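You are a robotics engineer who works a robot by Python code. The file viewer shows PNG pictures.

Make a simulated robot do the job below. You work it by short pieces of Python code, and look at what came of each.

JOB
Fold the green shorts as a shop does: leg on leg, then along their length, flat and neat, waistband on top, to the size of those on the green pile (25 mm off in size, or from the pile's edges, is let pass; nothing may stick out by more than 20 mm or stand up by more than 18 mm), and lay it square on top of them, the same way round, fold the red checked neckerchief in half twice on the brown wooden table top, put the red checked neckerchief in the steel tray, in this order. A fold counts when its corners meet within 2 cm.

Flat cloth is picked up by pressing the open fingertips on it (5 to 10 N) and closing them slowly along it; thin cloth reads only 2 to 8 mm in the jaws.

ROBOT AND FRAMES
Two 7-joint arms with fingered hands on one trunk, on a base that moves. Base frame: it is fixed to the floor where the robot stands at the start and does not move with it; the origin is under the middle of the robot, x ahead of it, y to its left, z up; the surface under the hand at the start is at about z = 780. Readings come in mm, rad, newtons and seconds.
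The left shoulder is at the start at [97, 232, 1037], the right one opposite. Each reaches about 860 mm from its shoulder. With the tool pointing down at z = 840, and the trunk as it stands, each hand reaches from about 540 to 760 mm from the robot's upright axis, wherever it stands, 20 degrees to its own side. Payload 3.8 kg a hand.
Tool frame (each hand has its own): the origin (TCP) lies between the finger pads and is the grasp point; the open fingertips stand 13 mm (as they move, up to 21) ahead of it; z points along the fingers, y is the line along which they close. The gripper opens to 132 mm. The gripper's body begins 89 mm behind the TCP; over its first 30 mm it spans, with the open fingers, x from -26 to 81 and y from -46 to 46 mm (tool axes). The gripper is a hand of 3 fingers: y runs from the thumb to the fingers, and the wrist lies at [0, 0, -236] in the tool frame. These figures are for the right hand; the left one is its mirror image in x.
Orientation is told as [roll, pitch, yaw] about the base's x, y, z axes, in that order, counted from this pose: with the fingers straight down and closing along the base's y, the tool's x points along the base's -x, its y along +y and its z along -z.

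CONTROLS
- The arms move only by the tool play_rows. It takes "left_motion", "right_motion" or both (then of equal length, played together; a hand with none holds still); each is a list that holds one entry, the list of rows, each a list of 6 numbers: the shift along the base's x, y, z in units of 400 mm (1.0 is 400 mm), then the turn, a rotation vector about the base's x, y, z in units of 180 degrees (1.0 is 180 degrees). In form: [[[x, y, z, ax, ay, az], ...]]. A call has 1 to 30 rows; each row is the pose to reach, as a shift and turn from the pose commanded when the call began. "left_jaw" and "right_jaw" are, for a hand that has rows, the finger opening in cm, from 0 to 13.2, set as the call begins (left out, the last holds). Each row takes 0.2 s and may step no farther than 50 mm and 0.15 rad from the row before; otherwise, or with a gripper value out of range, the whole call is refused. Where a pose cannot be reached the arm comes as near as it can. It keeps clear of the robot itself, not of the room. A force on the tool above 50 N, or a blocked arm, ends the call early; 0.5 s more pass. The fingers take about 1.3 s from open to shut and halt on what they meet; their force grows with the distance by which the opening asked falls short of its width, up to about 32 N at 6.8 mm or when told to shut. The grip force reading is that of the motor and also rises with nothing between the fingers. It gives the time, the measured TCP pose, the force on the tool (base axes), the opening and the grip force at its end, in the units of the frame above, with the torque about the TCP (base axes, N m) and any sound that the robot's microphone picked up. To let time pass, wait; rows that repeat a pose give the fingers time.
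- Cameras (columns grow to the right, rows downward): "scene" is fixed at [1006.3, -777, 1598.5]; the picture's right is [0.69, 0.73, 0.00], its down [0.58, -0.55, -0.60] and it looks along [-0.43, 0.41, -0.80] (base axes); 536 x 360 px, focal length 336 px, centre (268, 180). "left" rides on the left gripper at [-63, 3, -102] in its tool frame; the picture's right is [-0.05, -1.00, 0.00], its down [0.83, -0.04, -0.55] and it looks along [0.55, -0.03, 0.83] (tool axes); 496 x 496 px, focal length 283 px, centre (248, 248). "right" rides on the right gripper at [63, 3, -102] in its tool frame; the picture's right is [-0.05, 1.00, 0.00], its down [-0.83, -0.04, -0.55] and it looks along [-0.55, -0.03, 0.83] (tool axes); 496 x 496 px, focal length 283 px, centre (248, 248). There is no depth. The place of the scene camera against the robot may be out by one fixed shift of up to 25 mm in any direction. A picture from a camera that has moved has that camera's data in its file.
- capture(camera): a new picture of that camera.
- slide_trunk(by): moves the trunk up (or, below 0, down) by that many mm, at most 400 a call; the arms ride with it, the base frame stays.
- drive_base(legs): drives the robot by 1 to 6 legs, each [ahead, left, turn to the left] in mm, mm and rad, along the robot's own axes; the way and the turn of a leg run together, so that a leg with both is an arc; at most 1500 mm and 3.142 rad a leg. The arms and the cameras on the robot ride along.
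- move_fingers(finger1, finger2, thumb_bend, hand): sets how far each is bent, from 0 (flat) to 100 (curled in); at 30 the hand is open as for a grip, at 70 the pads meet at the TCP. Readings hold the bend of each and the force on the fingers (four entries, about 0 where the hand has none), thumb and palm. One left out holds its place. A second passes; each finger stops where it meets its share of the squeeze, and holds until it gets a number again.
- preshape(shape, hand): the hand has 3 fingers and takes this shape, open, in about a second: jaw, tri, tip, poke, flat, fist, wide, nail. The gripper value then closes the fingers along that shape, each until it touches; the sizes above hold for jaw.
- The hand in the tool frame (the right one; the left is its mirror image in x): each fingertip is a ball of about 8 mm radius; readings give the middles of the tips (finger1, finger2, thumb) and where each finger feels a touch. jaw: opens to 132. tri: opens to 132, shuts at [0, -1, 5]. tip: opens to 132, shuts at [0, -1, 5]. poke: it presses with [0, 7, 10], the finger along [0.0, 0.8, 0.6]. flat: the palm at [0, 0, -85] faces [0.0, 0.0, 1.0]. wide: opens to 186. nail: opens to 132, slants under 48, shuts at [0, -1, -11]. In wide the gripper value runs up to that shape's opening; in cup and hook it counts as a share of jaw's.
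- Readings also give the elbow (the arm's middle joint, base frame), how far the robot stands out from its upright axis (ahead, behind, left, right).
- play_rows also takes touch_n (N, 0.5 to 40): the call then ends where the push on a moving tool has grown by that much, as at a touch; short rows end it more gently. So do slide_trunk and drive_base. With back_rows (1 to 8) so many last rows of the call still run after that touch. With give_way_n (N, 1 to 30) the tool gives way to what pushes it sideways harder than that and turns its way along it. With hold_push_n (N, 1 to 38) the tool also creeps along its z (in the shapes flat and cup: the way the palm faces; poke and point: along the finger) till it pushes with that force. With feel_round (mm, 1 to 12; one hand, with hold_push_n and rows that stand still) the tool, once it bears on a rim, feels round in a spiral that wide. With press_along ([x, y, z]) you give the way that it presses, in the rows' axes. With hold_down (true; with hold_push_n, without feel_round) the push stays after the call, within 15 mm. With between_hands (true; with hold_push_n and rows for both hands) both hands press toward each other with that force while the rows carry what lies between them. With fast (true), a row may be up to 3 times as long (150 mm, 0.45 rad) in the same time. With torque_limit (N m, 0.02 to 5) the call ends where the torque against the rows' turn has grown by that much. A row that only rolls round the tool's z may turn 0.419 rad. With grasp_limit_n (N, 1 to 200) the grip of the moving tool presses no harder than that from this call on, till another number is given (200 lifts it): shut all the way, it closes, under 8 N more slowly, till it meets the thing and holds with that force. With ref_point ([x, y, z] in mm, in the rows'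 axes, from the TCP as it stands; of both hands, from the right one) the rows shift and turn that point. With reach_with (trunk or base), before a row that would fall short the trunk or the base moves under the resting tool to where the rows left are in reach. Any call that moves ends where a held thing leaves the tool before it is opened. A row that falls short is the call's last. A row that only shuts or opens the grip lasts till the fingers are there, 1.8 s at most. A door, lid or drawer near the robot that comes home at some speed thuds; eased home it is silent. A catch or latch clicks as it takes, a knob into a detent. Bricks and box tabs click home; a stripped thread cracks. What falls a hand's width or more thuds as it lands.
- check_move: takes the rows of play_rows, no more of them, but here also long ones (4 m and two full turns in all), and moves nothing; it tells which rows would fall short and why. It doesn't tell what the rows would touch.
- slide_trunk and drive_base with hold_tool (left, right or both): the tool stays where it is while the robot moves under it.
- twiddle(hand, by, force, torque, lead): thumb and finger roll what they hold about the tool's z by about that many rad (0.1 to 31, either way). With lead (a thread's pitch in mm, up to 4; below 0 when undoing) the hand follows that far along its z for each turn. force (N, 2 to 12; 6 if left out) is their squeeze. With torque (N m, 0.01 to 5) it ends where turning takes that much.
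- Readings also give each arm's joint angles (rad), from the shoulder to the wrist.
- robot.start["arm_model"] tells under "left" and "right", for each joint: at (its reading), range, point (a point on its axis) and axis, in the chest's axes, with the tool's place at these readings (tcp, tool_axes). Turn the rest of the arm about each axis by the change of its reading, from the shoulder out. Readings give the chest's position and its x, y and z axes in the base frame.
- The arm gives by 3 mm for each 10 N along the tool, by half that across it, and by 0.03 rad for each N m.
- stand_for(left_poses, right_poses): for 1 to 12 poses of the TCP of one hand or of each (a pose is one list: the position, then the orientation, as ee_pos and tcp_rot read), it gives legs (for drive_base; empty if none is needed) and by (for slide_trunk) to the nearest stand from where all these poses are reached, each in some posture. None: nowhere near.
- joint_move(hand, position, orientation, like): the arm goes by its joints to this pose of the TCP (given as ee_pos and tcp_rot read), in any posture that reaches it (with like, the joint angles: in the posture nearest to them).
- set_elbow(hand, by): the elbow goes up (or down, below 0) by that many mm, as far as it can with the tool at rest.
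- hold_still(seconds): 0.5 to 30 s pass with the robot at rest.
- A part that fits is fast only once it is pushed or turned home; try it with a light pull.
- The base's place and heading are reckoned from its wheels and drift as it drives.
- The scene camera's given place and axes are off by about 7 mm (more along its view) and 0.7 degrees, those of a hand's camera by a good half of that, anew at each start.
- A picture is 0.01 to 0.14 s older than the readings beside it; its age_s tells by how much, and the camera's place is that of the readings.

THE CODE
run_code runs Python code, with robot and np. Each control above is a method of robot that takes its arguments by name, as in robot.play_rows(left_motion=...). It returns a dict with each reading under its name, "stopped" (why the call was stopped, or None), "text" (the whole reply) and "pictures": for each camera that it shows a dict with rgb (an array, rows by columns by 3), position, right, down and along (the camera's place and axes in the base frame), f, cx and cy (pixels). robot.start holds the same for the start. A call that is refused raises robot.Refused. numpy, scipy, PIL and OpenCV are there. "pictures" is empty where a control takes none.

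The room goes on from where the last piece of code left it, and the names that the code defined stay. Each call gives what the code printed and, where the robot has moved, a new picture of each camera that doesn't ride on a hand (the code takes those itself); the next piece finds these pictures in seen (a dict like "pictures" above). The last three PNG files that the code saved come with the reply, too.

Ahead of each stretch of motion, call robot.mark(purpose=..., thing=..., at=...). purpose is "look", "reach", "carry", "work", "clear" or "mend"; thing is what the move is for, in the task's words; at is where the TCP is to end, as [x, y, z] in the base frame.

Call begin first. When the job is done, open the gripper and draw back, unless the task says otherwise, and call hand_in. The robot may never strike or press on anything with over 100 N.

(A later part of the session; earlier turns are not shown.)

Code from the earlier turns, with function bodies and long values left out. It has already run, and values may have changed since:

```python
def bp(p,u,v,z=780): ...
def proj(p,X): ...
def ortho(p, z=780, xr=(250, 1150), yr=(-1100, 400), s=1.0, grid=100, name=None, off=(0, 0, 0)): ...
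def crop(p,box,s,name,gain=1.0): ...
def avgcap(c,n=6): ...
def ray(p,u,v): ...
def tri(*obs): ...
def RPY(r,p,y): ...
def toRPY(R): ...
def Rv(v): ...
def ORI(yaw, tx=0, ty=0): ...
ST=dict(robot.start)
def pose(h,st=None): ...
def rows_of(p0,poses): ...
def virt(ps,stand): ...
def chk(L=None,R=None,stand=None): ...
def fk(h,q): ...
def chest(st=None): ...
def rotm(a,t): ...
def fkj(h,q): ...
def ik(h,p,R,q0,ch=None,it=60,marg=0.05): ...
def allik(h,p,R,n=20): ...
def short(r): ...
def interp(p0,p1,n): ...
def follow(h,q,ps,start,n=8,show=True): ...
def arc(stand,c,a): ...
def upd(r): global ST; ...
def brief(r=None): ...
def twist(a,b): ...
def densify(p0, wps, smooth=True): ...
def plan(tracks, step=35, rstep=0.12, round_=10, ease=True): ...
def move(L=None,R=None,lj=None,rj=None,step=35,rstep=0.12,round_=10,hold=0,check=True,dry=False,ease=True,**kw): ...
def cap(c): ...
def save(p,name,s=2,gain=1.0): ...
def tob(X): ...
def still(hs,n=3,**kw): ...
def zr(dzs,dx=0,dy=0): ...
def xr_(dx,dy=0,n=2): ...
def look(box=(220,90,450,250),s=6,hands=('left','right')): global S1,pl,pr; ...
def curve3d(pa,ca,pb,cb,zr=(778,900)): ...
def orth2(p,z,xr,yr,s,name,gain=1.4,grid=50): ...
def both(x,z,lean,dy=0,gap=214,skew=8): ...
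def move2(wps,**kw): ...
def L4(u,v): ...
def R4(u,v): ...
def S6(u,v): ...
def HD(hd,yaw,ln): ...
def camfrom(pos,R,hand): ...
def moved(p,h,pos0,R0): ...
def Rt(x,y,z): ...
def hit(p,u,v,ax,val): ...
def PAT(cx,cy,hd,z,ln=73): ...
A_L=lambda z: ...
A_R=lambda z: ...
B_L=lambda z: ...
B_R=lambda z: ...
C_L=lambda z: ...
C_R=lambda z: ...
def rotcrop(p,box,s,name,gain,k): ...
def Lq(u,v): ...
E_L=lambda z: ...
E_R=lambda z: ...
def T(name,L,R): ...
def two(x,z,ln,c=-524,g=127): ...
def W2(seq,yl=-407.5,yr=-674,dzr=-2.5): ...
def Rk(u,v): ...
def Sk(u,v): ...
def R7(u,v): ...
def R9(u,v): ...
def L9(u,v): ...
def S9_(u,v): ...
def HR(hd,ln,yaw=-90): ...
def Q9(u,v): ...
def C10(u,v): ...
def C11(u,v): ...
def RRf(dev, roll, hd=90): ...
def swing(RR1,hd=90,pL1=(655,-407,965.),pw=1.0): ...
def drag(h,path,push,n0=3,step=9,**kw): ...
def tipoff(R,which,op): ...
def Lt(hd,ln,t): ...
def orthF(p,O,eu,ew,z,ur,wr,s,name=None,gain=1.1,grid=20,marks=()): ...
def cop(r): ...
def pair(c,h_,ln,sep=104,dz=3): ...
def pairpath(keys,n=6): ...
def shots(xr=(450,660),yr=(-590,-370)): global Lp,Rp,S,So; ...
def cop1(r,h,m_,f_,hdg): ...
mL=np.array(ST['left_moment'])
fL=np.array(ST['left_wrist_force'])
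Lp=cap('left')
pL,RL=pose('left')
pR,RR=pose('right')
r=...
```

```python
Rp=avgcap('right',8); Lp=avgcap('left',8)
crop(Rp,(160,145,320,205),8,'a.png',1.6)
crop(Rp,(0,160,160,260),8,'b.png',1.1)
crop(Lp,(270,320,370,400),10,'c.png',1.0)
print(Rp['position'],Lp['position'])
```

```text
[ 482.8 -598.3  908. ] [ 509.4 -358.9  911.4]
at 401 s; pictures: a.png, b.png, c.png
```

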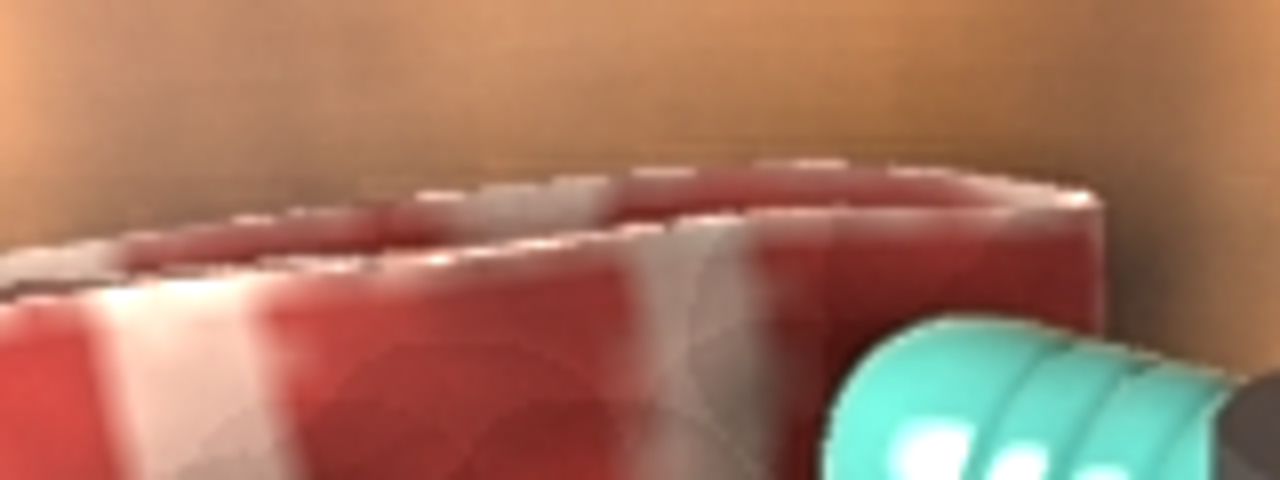

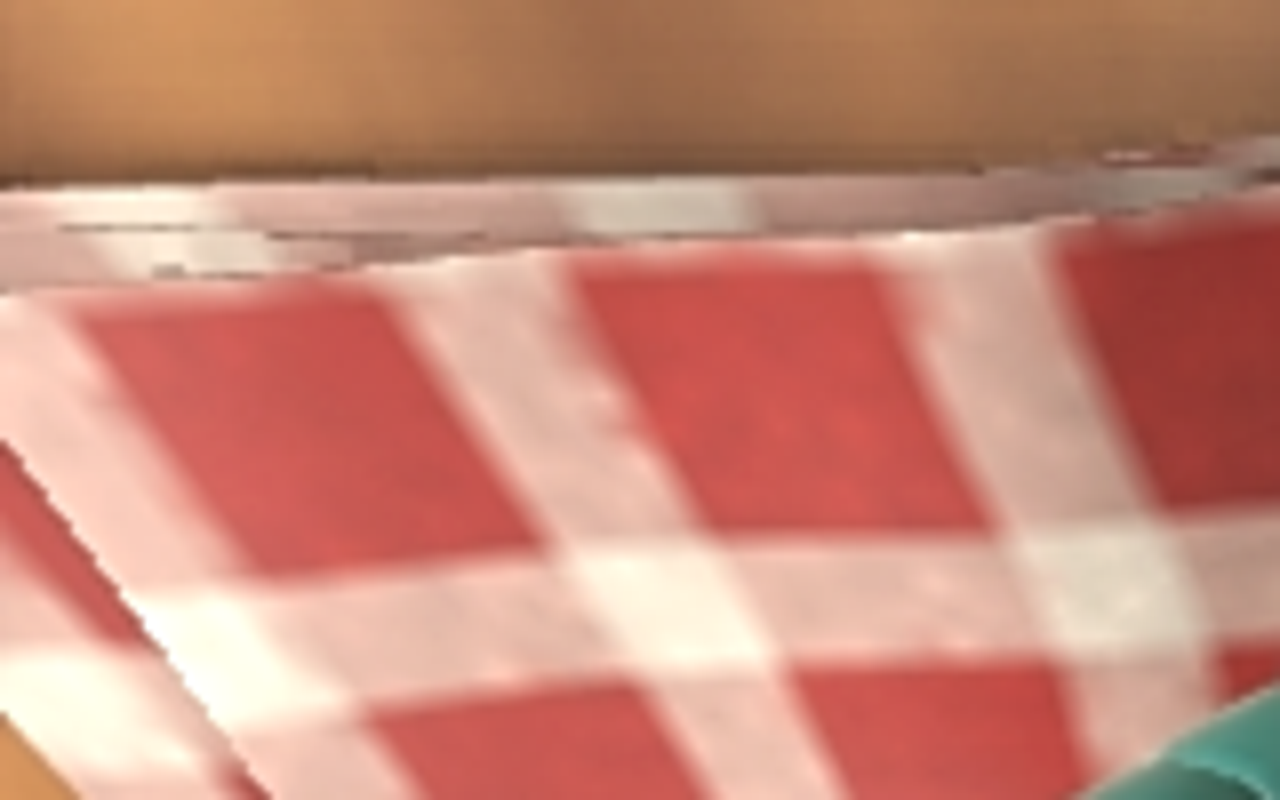

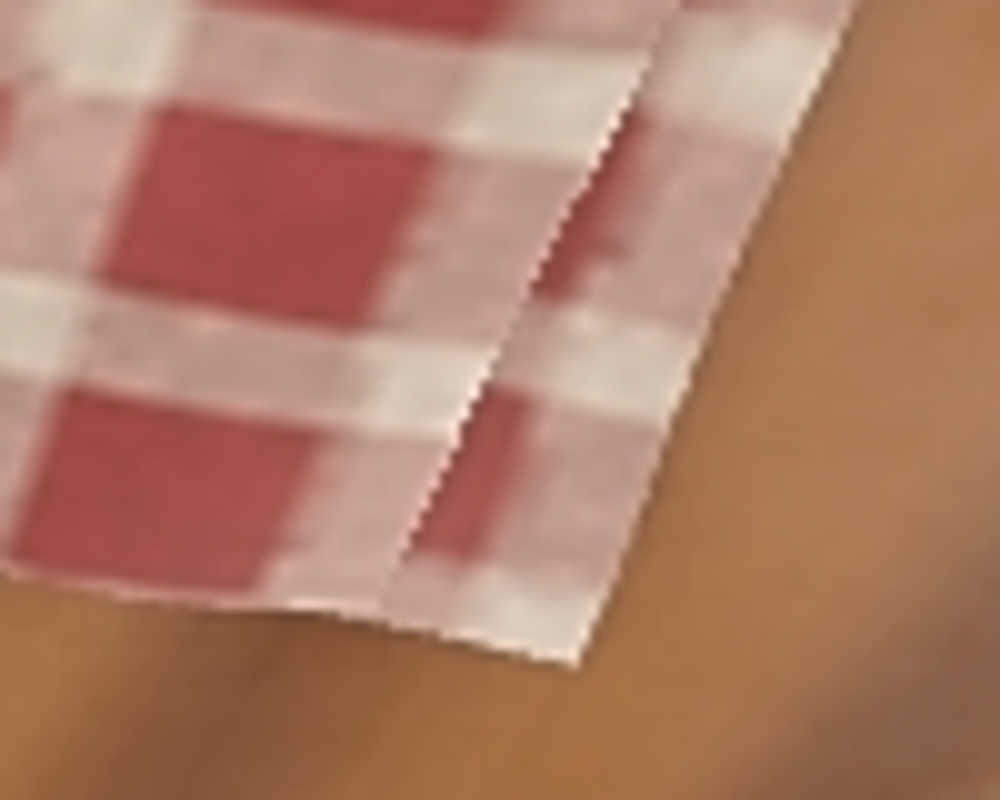

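```python
for nm,u,v,z in [('crease right end',297.5,170,784),('crease mid',295,290,786),('TL edge right',0,197,784),('LL far edge',0,249,781)]:
    print(nm,bp(Rp,u,v,z).round(1))
for nm,u,v,z in [('LL corner',328,386.5,782),('TL corner',308,381.5,785)]:
    print(nm,bp(Lp,u,v,z).round(1))
r=robot.hold_still.__doc__
print({k:ST[k] for k in ST if 'fingertips' in k or 'opening' in k})
print(list(ST.keys()))
orth2(Rp,783,(440,640),(-590,-420),5,'a.png',1.2,10)
```

```text
crease right end [ 462.2 -556.2  784. ]
crease mid [ 460.6 -486.6  786. ]
TL edge right [ 600.6 -550.3  784. ]
LL far edge [ 619.4 -519.9  781. ]
LL corner [ 629.8 -552.1  782. ]
TL corner [ 609.4 -545.8  785. ]
{'left_opening': 102.3, 'left_fingertips': [[-11.6, 59.3, 6.4], [12.3, 58.8, 5.3], [-0.3, -60.4, 4.5]], 'right_opening': 9.7, 'right_fingertips': [[11.3, 12.9, 4.9], [-12.5, 13.2, 6.4], [0.3, -13.6, 4.1]]}
['stopped', 'text', 't', 'left_ee_pos', 'left_tcp_rot', 'left_wrist_force', 'left_moment', 'left_opening', 'left_finger_force', 'left_shape', 'left_bend', 'left_finger forces', 'left_fingertips', 'left_joint angles', 'left_elbow', 'right_ee_pos', 'right_tcp_rot', 'right_wrist_force', 'right_moment', 'right_opening', 'right_finger_force', 'right_shape', 'right_bend', 'right_finger forces', 'right_fingertips', 'right_joint angles', 'right_elbow', 'trunk travel left (down, up)', 'robot x, y, heading', 'stands out', 'chest position', 'chest axes', 'pictures', 'arm_model', 'cut short', "left joints allow a turn about the tool's z of", "right joints allow a turn about the tool's z of", 'left_mean force', 'right_mean force', 'stops so far', 'stopped in leg 1', 'left_touch', 'right_touch', 'right_still pressing with', 'left_still pressing with', 'stopped in row 4 (left hand)', 'stopped in row 3 (right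 hand)', 'stopped in row 1 (right hand)']
at 401 s; pictures: a.png
```

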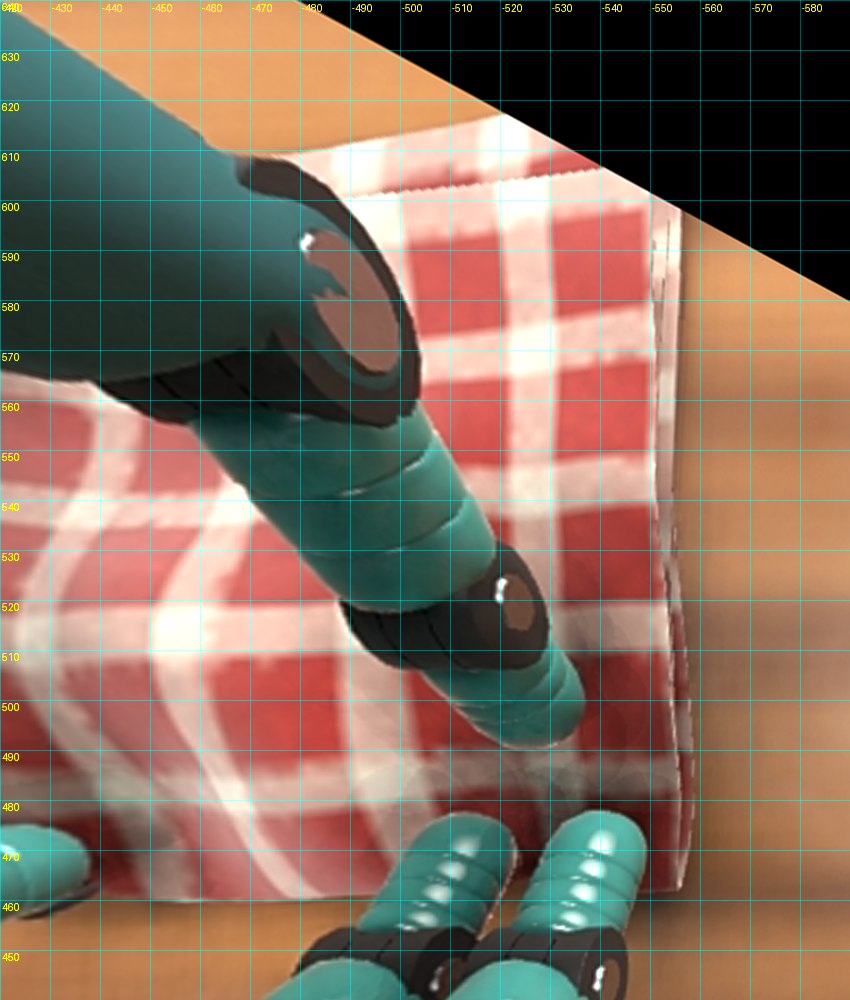

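```python
robot.mark(purpose='mend',thing='red checked neckerchief',at=[540,-545,800])
Rw=HD(-4.7,90,-0.5)
r=move(R=[((492,-536.5,822),HD(-0.5,90,0)),((540,-545,822),Rw)],rj=13.2,step=25)
r=upd(robot.preshape(shape='wide',hand='right')); brief(r)
print(r['right_fingertips'],r['right_opening'])
shots()
```

```text
stopped: None | t 402.1 []
left [525.2, -419.1, 808.7] [  0.7  -0.2 102.9] F [3.3, -0.6, 3.2] open 102.3 gf 0.1 ff [0.1, 0.1, 0.1, 0.0, 0.0, 0.0] q [ 2.05  0.99 -1.39  1.58 -1.46  1.51  1.26]
right [539.5, -545.4, 821.8] [ 0.6  0.1 85.4] F [1.4, 0.0, 1.5] open 130.7 gf 0.1 ff [0.0, 0.0, 0.0, 0.0, 0.0, 0.0] q [ 2.1   0.62 -1.31  1.28 -1.51  1.6   1.22]
base [-31.0, -559.6, 0.019] chest [17.2, -554.3, 1026.2]
stopped: None | t 403.0 []
left [525.2, -419.1, 808.6] [  0.7  -0.2 102.9] F [3.3, -0.7, 3.1] open 102.3 gf 0.1 ff [0.0, 0.0, 0.0, 0.0, 0.0, 0.1] q [ 2.05  0.99 -1.39  1.58 -1.46  1.51  1.26]
right [539.6, -545.4, 821.8] [ 0.5  0.1 85.3] F [1.4, -0.1, 1.4] open 185.5 gf 0.0 ff [0.1, 0.1, 0.0, 0.1, 0.1, 0.0] q [ 2.1   0.62 -1.31  1.28 -1.51  1.6   1.22]
base [-31.0, -559.6, 0.019] chest [17.2, -554.3, 1026.2]
[[11.7, 102.3, -12.0], [-12.0, 101.6, -11.7], [0.6, -101.3, -15.1]] 185.5
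at 403 s; pictures: scene, r.png, l.png, s.png
```

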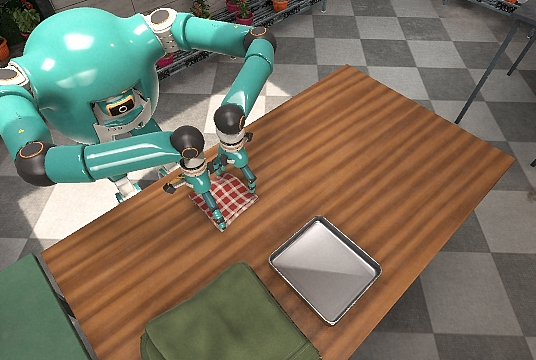

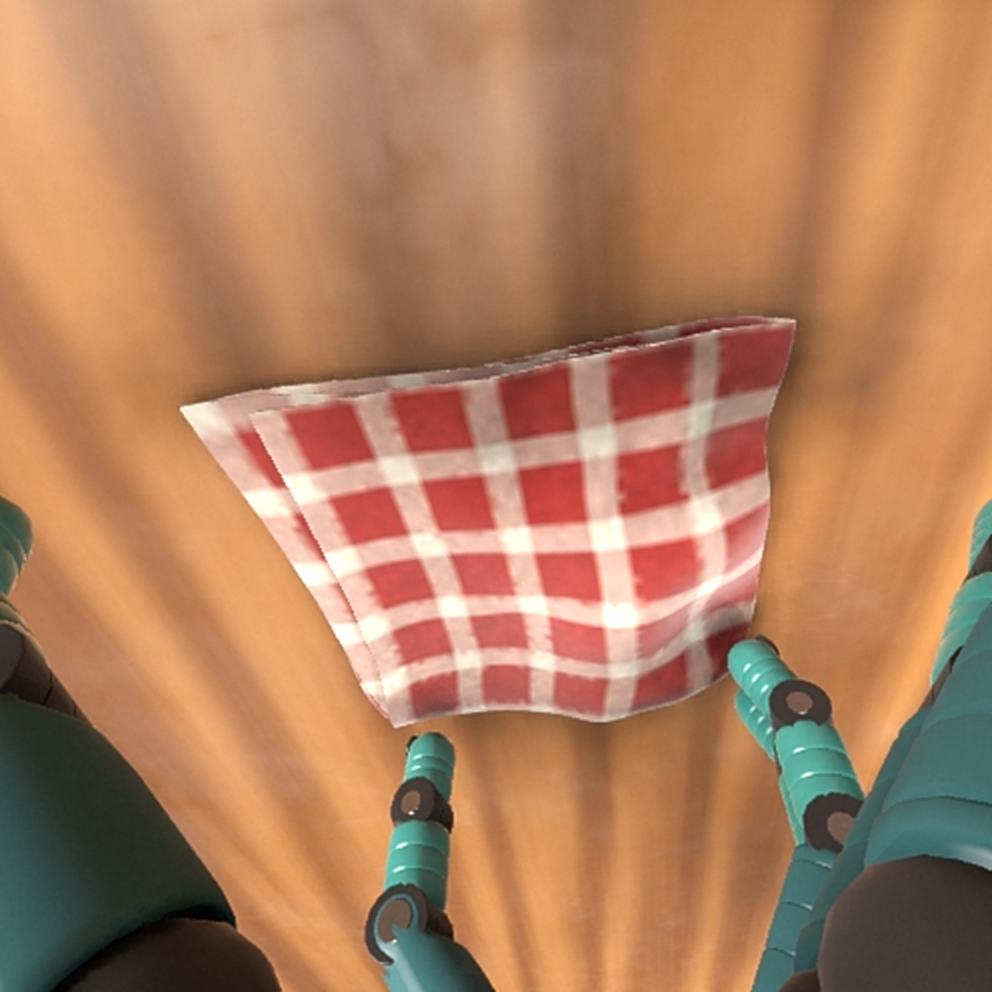

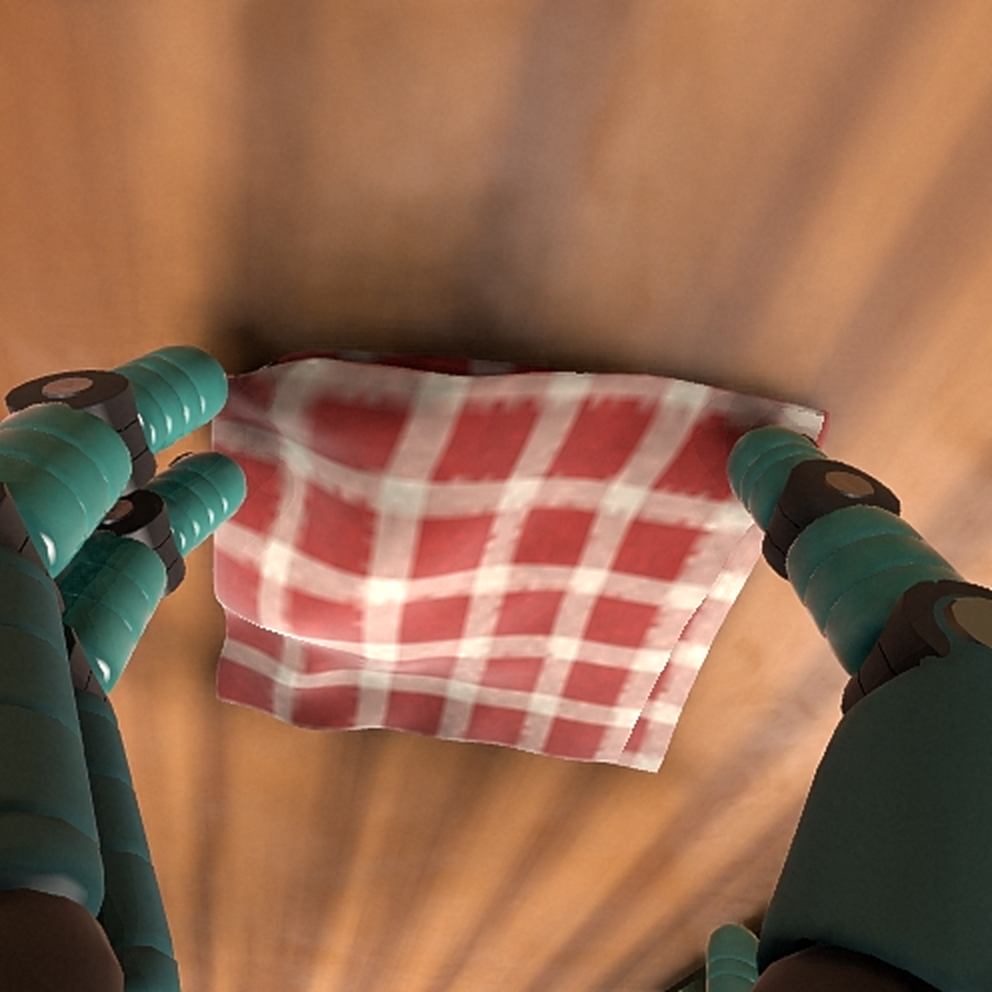

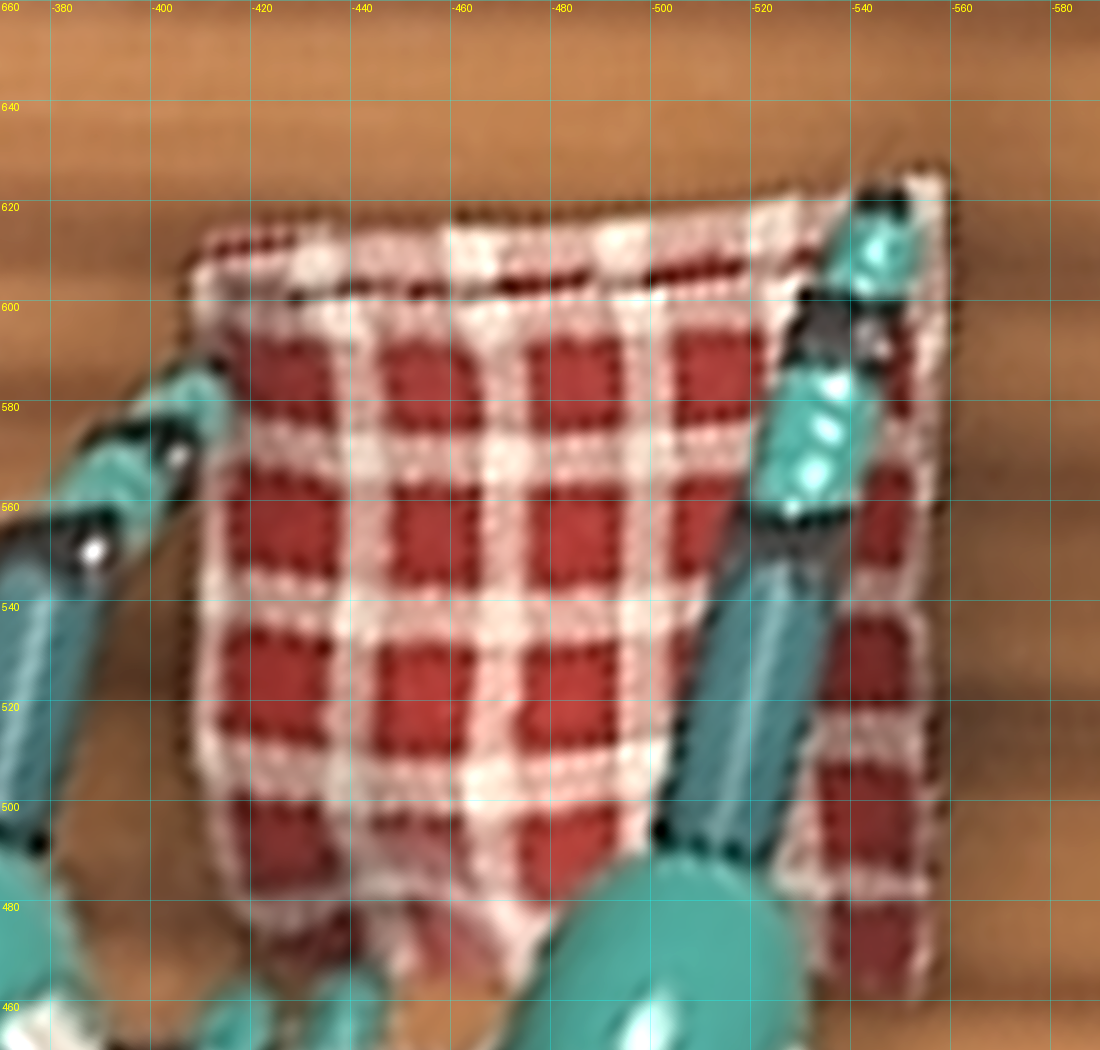

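```python
for nm,u,v,z in [('LL',90,204,781),('TL',125,207,784),('crease',397.5,160,783),('crease y-525',385,225,783)]:
    print(nm,bp(Rp,u,v,z).round(1))
crop(Rp,(80,175,200,245),10,'a.png',1.0)
crop(Rp,(260,145,410,205),8,'b.png',1.5)
```

```text
LL [ 625.5 -553.9  781. ]
TL [ 605.7 -550.8  784. ]
crease [ 463.1 -556.4  783. ]
crease y-525 [ 464.4 -519.4  783. ]
at 403 s; pictures: a.png, b.png
```

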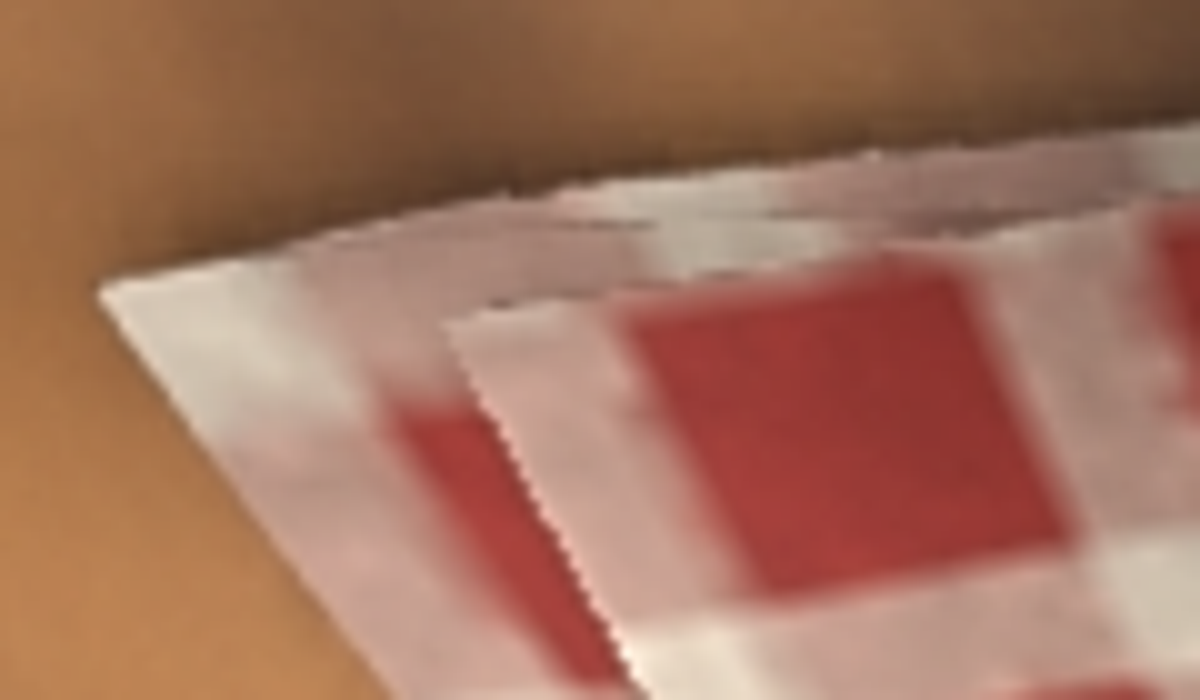

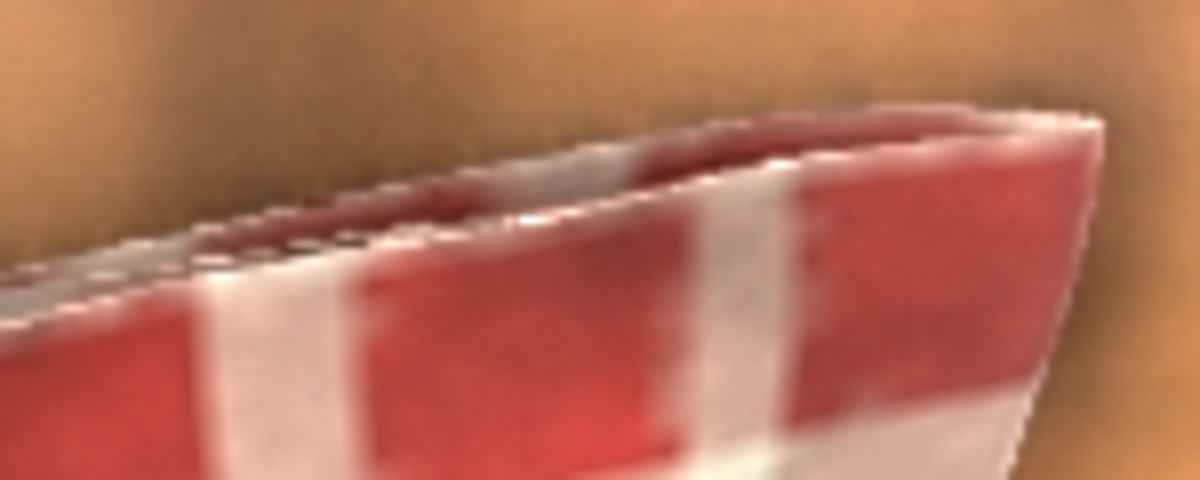

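```python
Rw=HD(-4.7,90,-1.0)
r=move(R=[((539,-542,793),Rw)],rj=15.4,step=12,hold=1)
print(r['right_fingertips'],r['right_opening'])
def tipsw(h):
    p,R_=pose(h); return (p+np.array(ST[h+'_fingertips'])@R_.T).round(1)
print(tipsw('right'))
shots()
uv,_=proj(Rp,tipsw('right')); print(uv*2)
for nm,u,v,z in []: pass
```

```text
stopped: None | t 404.5 []
left [525.2, -419.1, 808.6] [  0.7  -0.2 102.9] F [3.2, -0.8, 3.3] open 102.3 gf 0.1 ff [0.0, 0.1, 0.0, 0.0, 0.1, 0.1] q [ 2.05  0.99 -1.39  1.58 -1.46  1.51  1.26]
right [538.5, -542.2, 792.3] [ 1.  -0.2 85.3] F [1.5, -0.3, 1.4] open 156.0 gf 0.0 ff [0.0, 0.1, 0.1, 0.1, 0.0, 0.0] q [ 2.06  0.6  -1.33  1.27 -1.54  1.55  1.22]
base [-31.0, -559.6, 0.019] chest [17.2, -554.3, 1026.2]
[[12.9, 85.3, -1.2], [-11.9, 84.3, -2.3], [-0.2, -85.6, -3.0]] 156.0
[[ 452.5 -548.1  794.9]
 [ 455.5 -523.5  796.1]
 [ 623.9 -549.   793.8]]
[[937.93729944 401.37985788]
 [892.90147508 510.29877774]
 [ 92.75368634 500.66447354]]
at 404 s; pictures: scene, r.png, l.png, s.png
```

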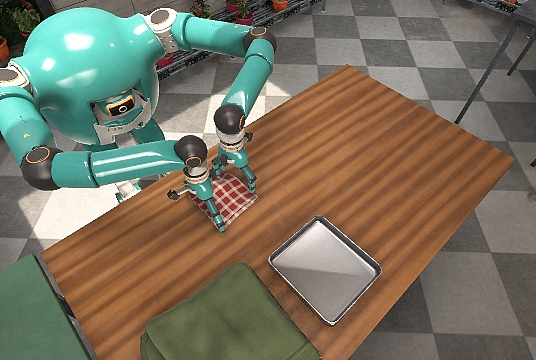

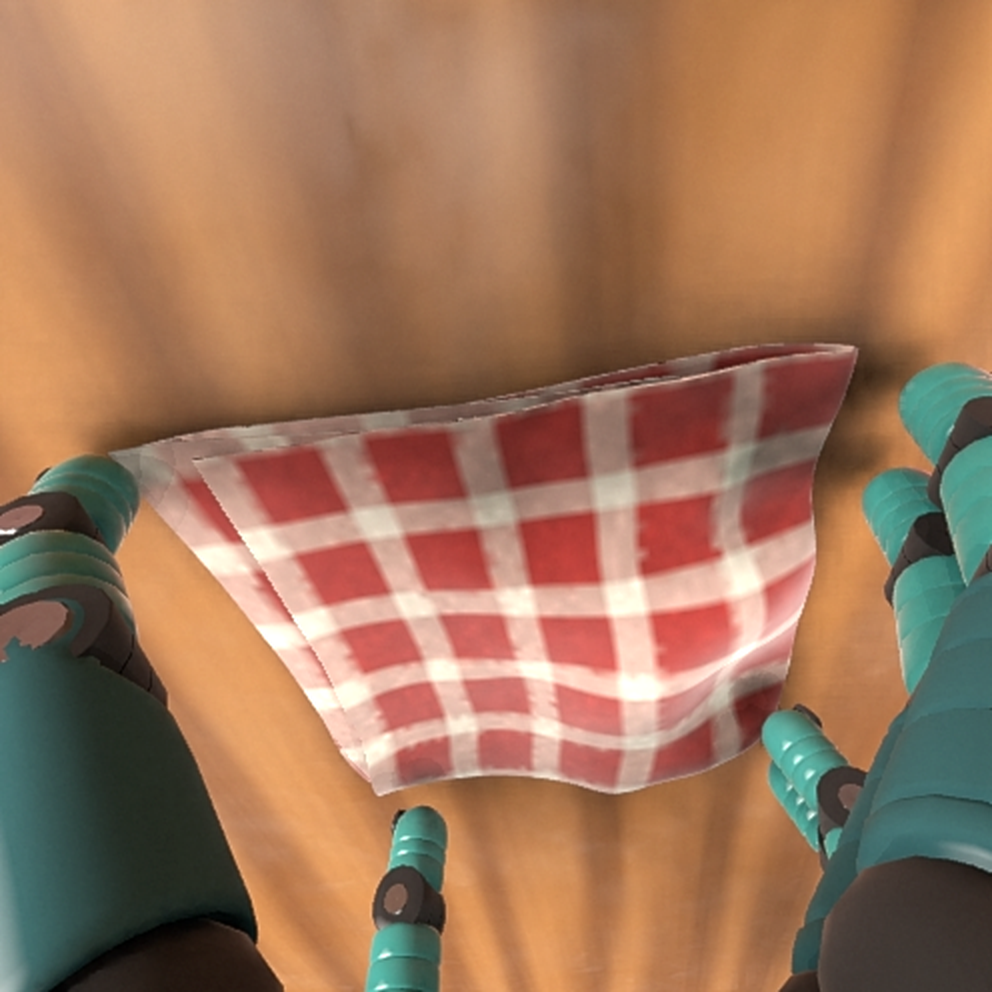

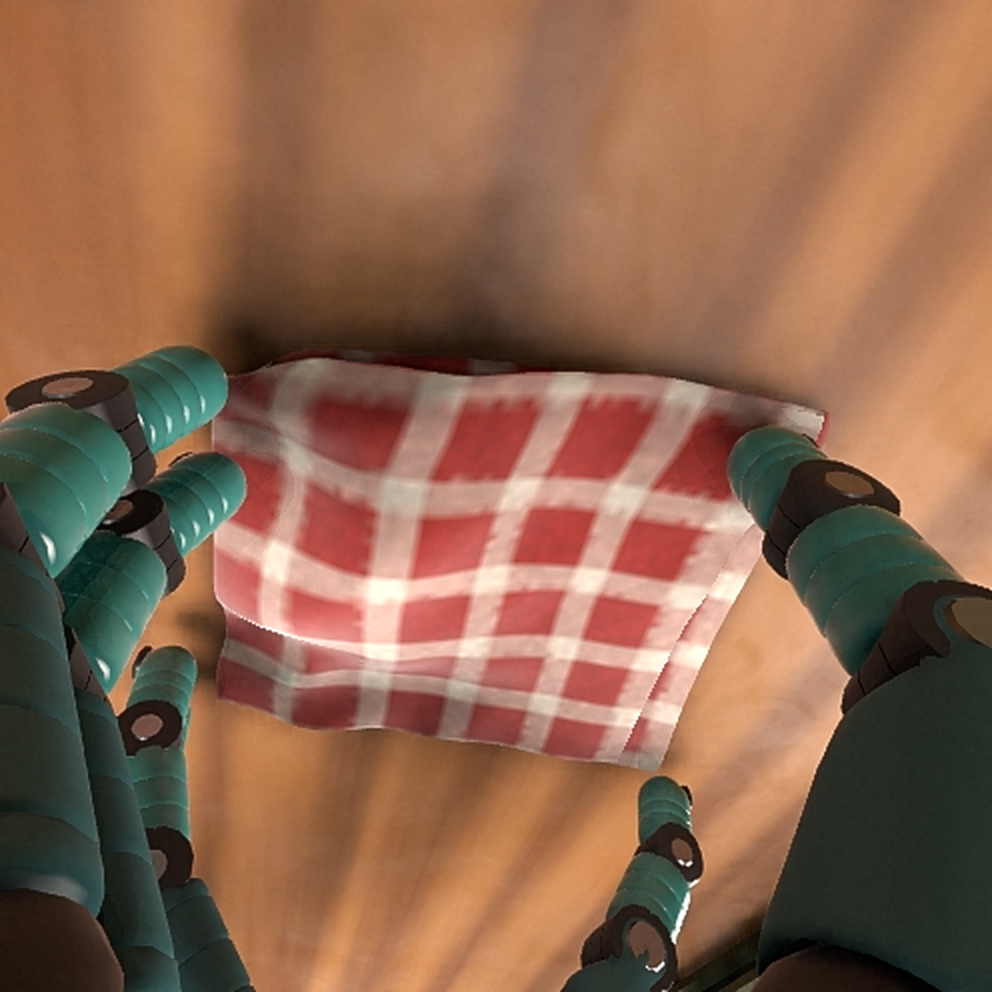

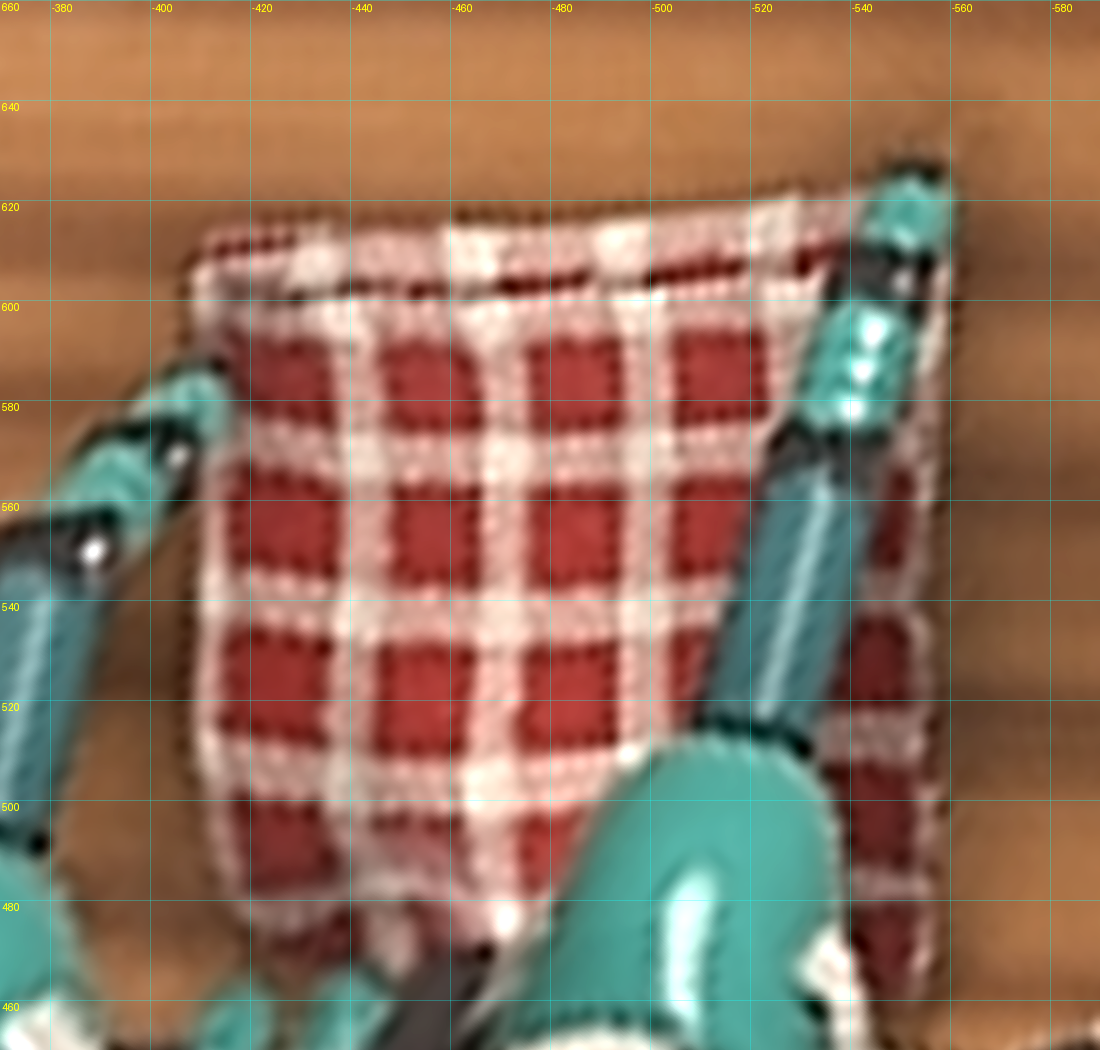

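```python
print(bp(Rp,55.5,227,779).round(1),bp(Rp,429,174,782).round(1))
m0=np.array(ST['right_moment']);f0=np.array(ST['right_wrist_force'])
rows=[[0,0,-k*1.5/400,0,0,0] for k in range(1,9)]
r=upd(robot.play_rows(right_motion=[rows],touch_n=1.5)); brief(r)
cop1(r,'right',m0,f0,-4.7); print(tipsw('right'))
Rp=avgcap('right',3); save(Rp,'r.png',2,1.2)
```

```text
[ 626.6 -552.3  779. ] [ 462.1 -555.5  782. ]
stopped: stopped in row 8 (right hand): the force on the tool changed by as much as was asked; the commanded pose now lies on the row's line, as far along as the tool got | t 406.7 []
left [525.0, -418.9, 808.8] [  0.7  -0.2 102.9] F [3.3, -0.8, 3.2] open 102.3 gf 0.0 ff [0.1, 0.0, 0.0, 0.0, 0.0, 0.0] q [ 2.05  0.99 -1.39  1.58 -1.46  1.51  1.26]
right [538.8, -541.9, 783.5] [ 0.8 -0.2 85.3] F [-0.4, 0.0, 1.3] open 152.7 gf 0.0 ff [0.0, 0.1, 0.0, 0.0, 0.0, 0.1] q [ 2.05  0.59 -1.34  1.27 -1.55  1.54  1.22]
base [-31.0, -559.6, 0.019] chest [17.1, -554.3, 1026.3]
right df [-1.9  0.3 -0.1] cop toward thumb, right [-4052.  -470.] [[12.9, 85.3, -1.2], [-11.9, 84.3, -2.3], [-0.3, -87.0, -3.0]]
[[ 452.8 -547.8  785.8]
 [ 455.8 -523.2  787. ]
 [ 625.6 -548.7  785.3]]
at 407 s; pictures: scene, r.png
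```

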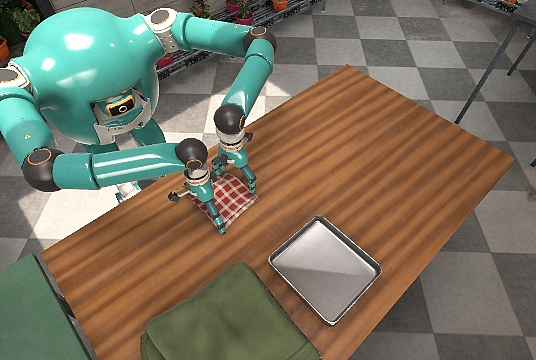

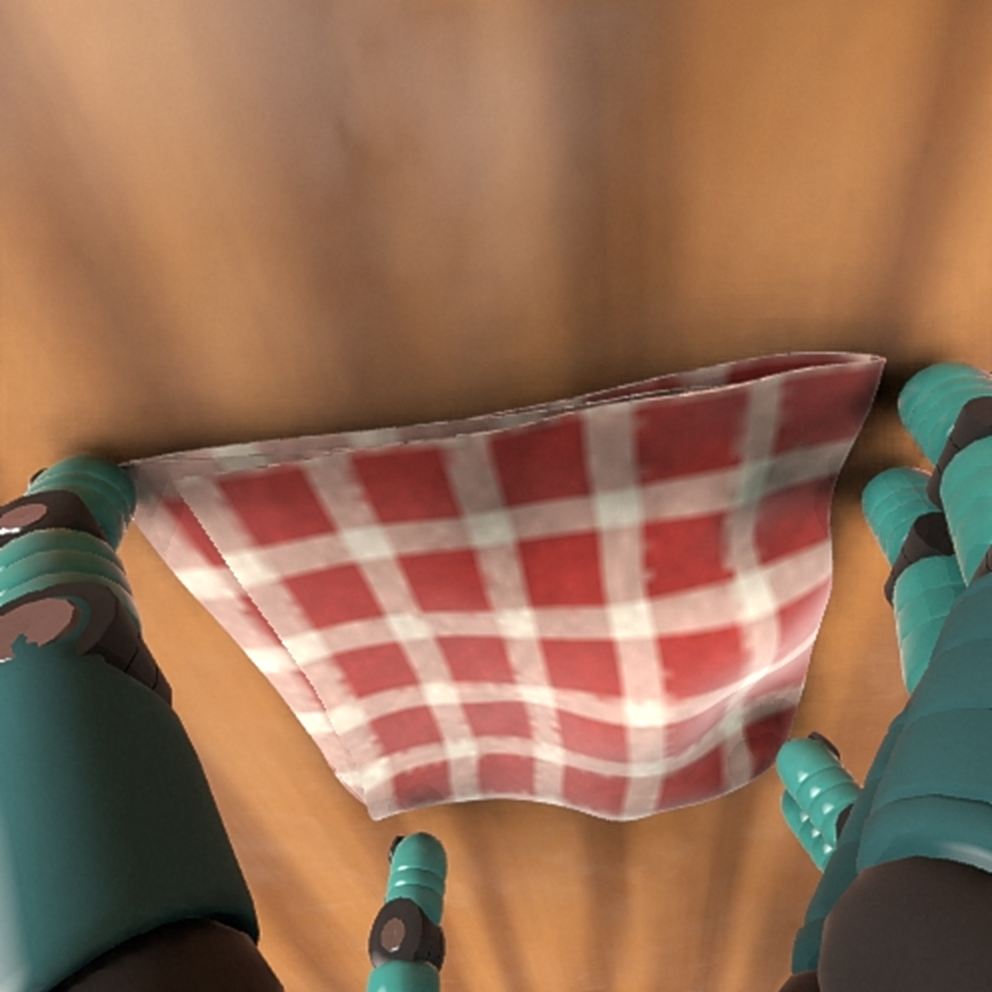

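```python
r=still(['right'],2,hold_push_n=3,press_along=[0,0,-1],hold_down=True)
cop1(r,'right',m0,f0,-4.7); print(tipsw('right'))
r=still(['right'],3,right_jaw=14.5,grasp_limit_n=7,hold_push_n=3,press_along=[0,0,-1])
cop1(r,'right',m0,f0,-4.7); print(tipsw('right'))
Rp=avgcap('right',3); save(Rp,'r.png',2,1.2); Lp=avgcap('left',3); save(Lp,'l.png',2,1.2)
```

```text
stopped: None | t 407.4 []
left [525.0, -418.9, 808.8] [  0.7  -0.2 102.9] F [3.4, -0.7, 3.3] open 102.3 gf 0.1 ff [0.0, 0.0, 0.0, 0.1, 0.0, 0.0] q [ 2.05  0.99 -1.39  1.58 -1.46  1.51  1.26]
right [538.9, -542.0, 782.8] [ 0.8 -0.2 85.3] F [-0.2, 0.0, 1.7] open 155.1 gf 0.2 ff [0.0, 0.1, 0.0, 0.1, 0.0, 0.0] q [ 2.05  0.59 -1.34  1.27 -1.55  1.54  1.22]
base [-31.0, -559.6, 0.019] chest [17.1, -554.3, 1026.3]
right df [-1.7  0.3  0.3] cop toward thumb, right [1591.  237.] [[12.9, 85.3, -1.2], [-11.9, 84.3, -2.3], [-0.3, -87.0, -3.0]]
[[ 452.9 -547.9  785.1]
 [ 455.9 -523.3  786.3]
 [ 625.7 -548.8  784.6]]
stopped: None | t 408.9 []
left [524.7, -419.0, 809.0] [  0.6  -0.2 102.9] F [3.1, -0.8, 3.1] open 102.3 gf 0.0 ff [0.0, 0.0, 0.1, 0.1, 0.0, 0.0] q [ 2.05  0.99 -1.39  1.58 -1.46  1.51  1.26]
right [539.4, -540.8, 787.8] [ 0.3 -0.3 85.3] F [0.6, -0.2, 7.5] open 132.2 gf 2.0 ff [1.0, 0.5, 0.1, 0.1, 0.1, 0.1] q [ 2.05  0.6  -1.34  1.28 -1.55  1.54  1.23]
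base [-31.0, -559.6, 0.019] chest [16.5, -554.2, 1026.5]
right df [-0.9  0.1  6.1] cop toward thumb, right [90. 16.] [[12.1, 73.4, 5.9], [-11.8, 72.9, 5.0], [0.1, -76.3, 3.3]]
[[ 465.2 -546.8  782.2]
 [ 467.7 -523.   783.2]
 [ 615.4 -547.2  784.1]]
at 409 s; pictures: scene, r.png, l.png
```

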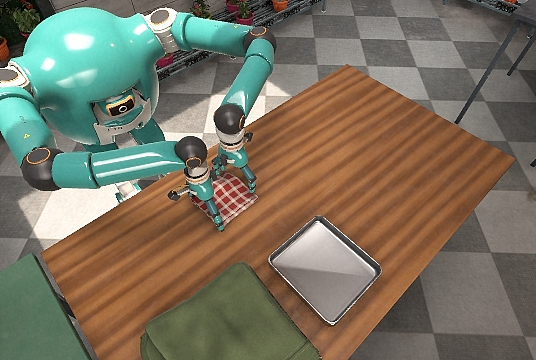

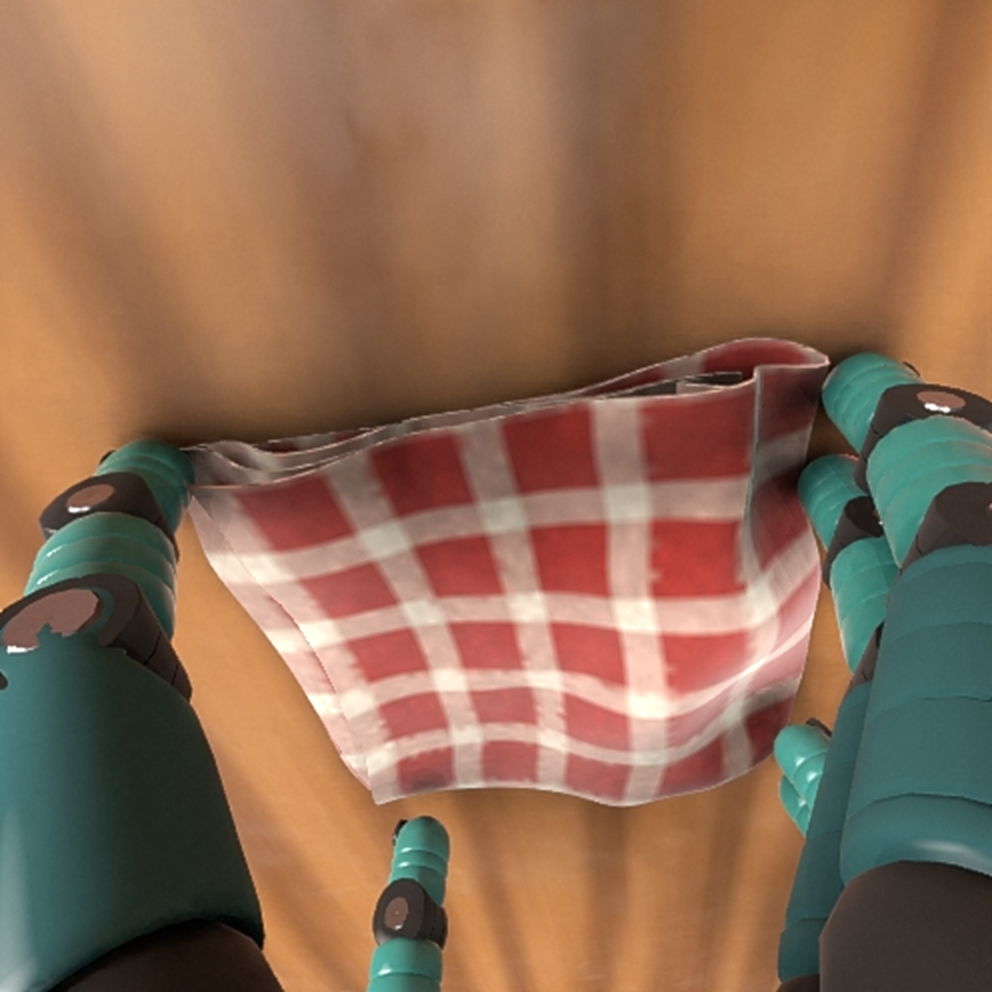

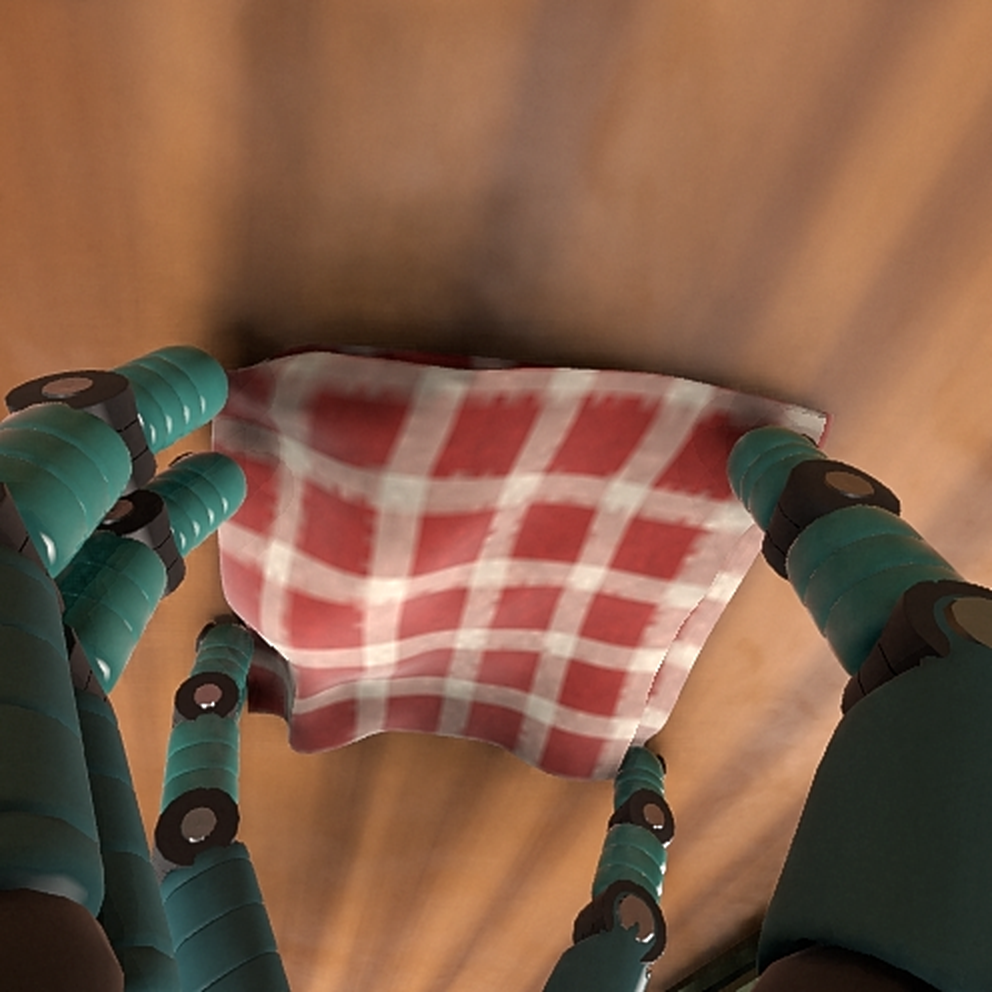

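```python
Rp=avgcap('right',6)
crop(Rp,(80,205,220,275),9,'a.png',1.7)
crop(Rp,(280,155,430,225),8,'b.png',1.7)
print(pose('right')[0],ST['right_opening'],ST['right_shape'])
```

```text
[ 539.4 -540.8  787.8] 132.2 wide
at 409 s; pictures: a.png, b.png
```

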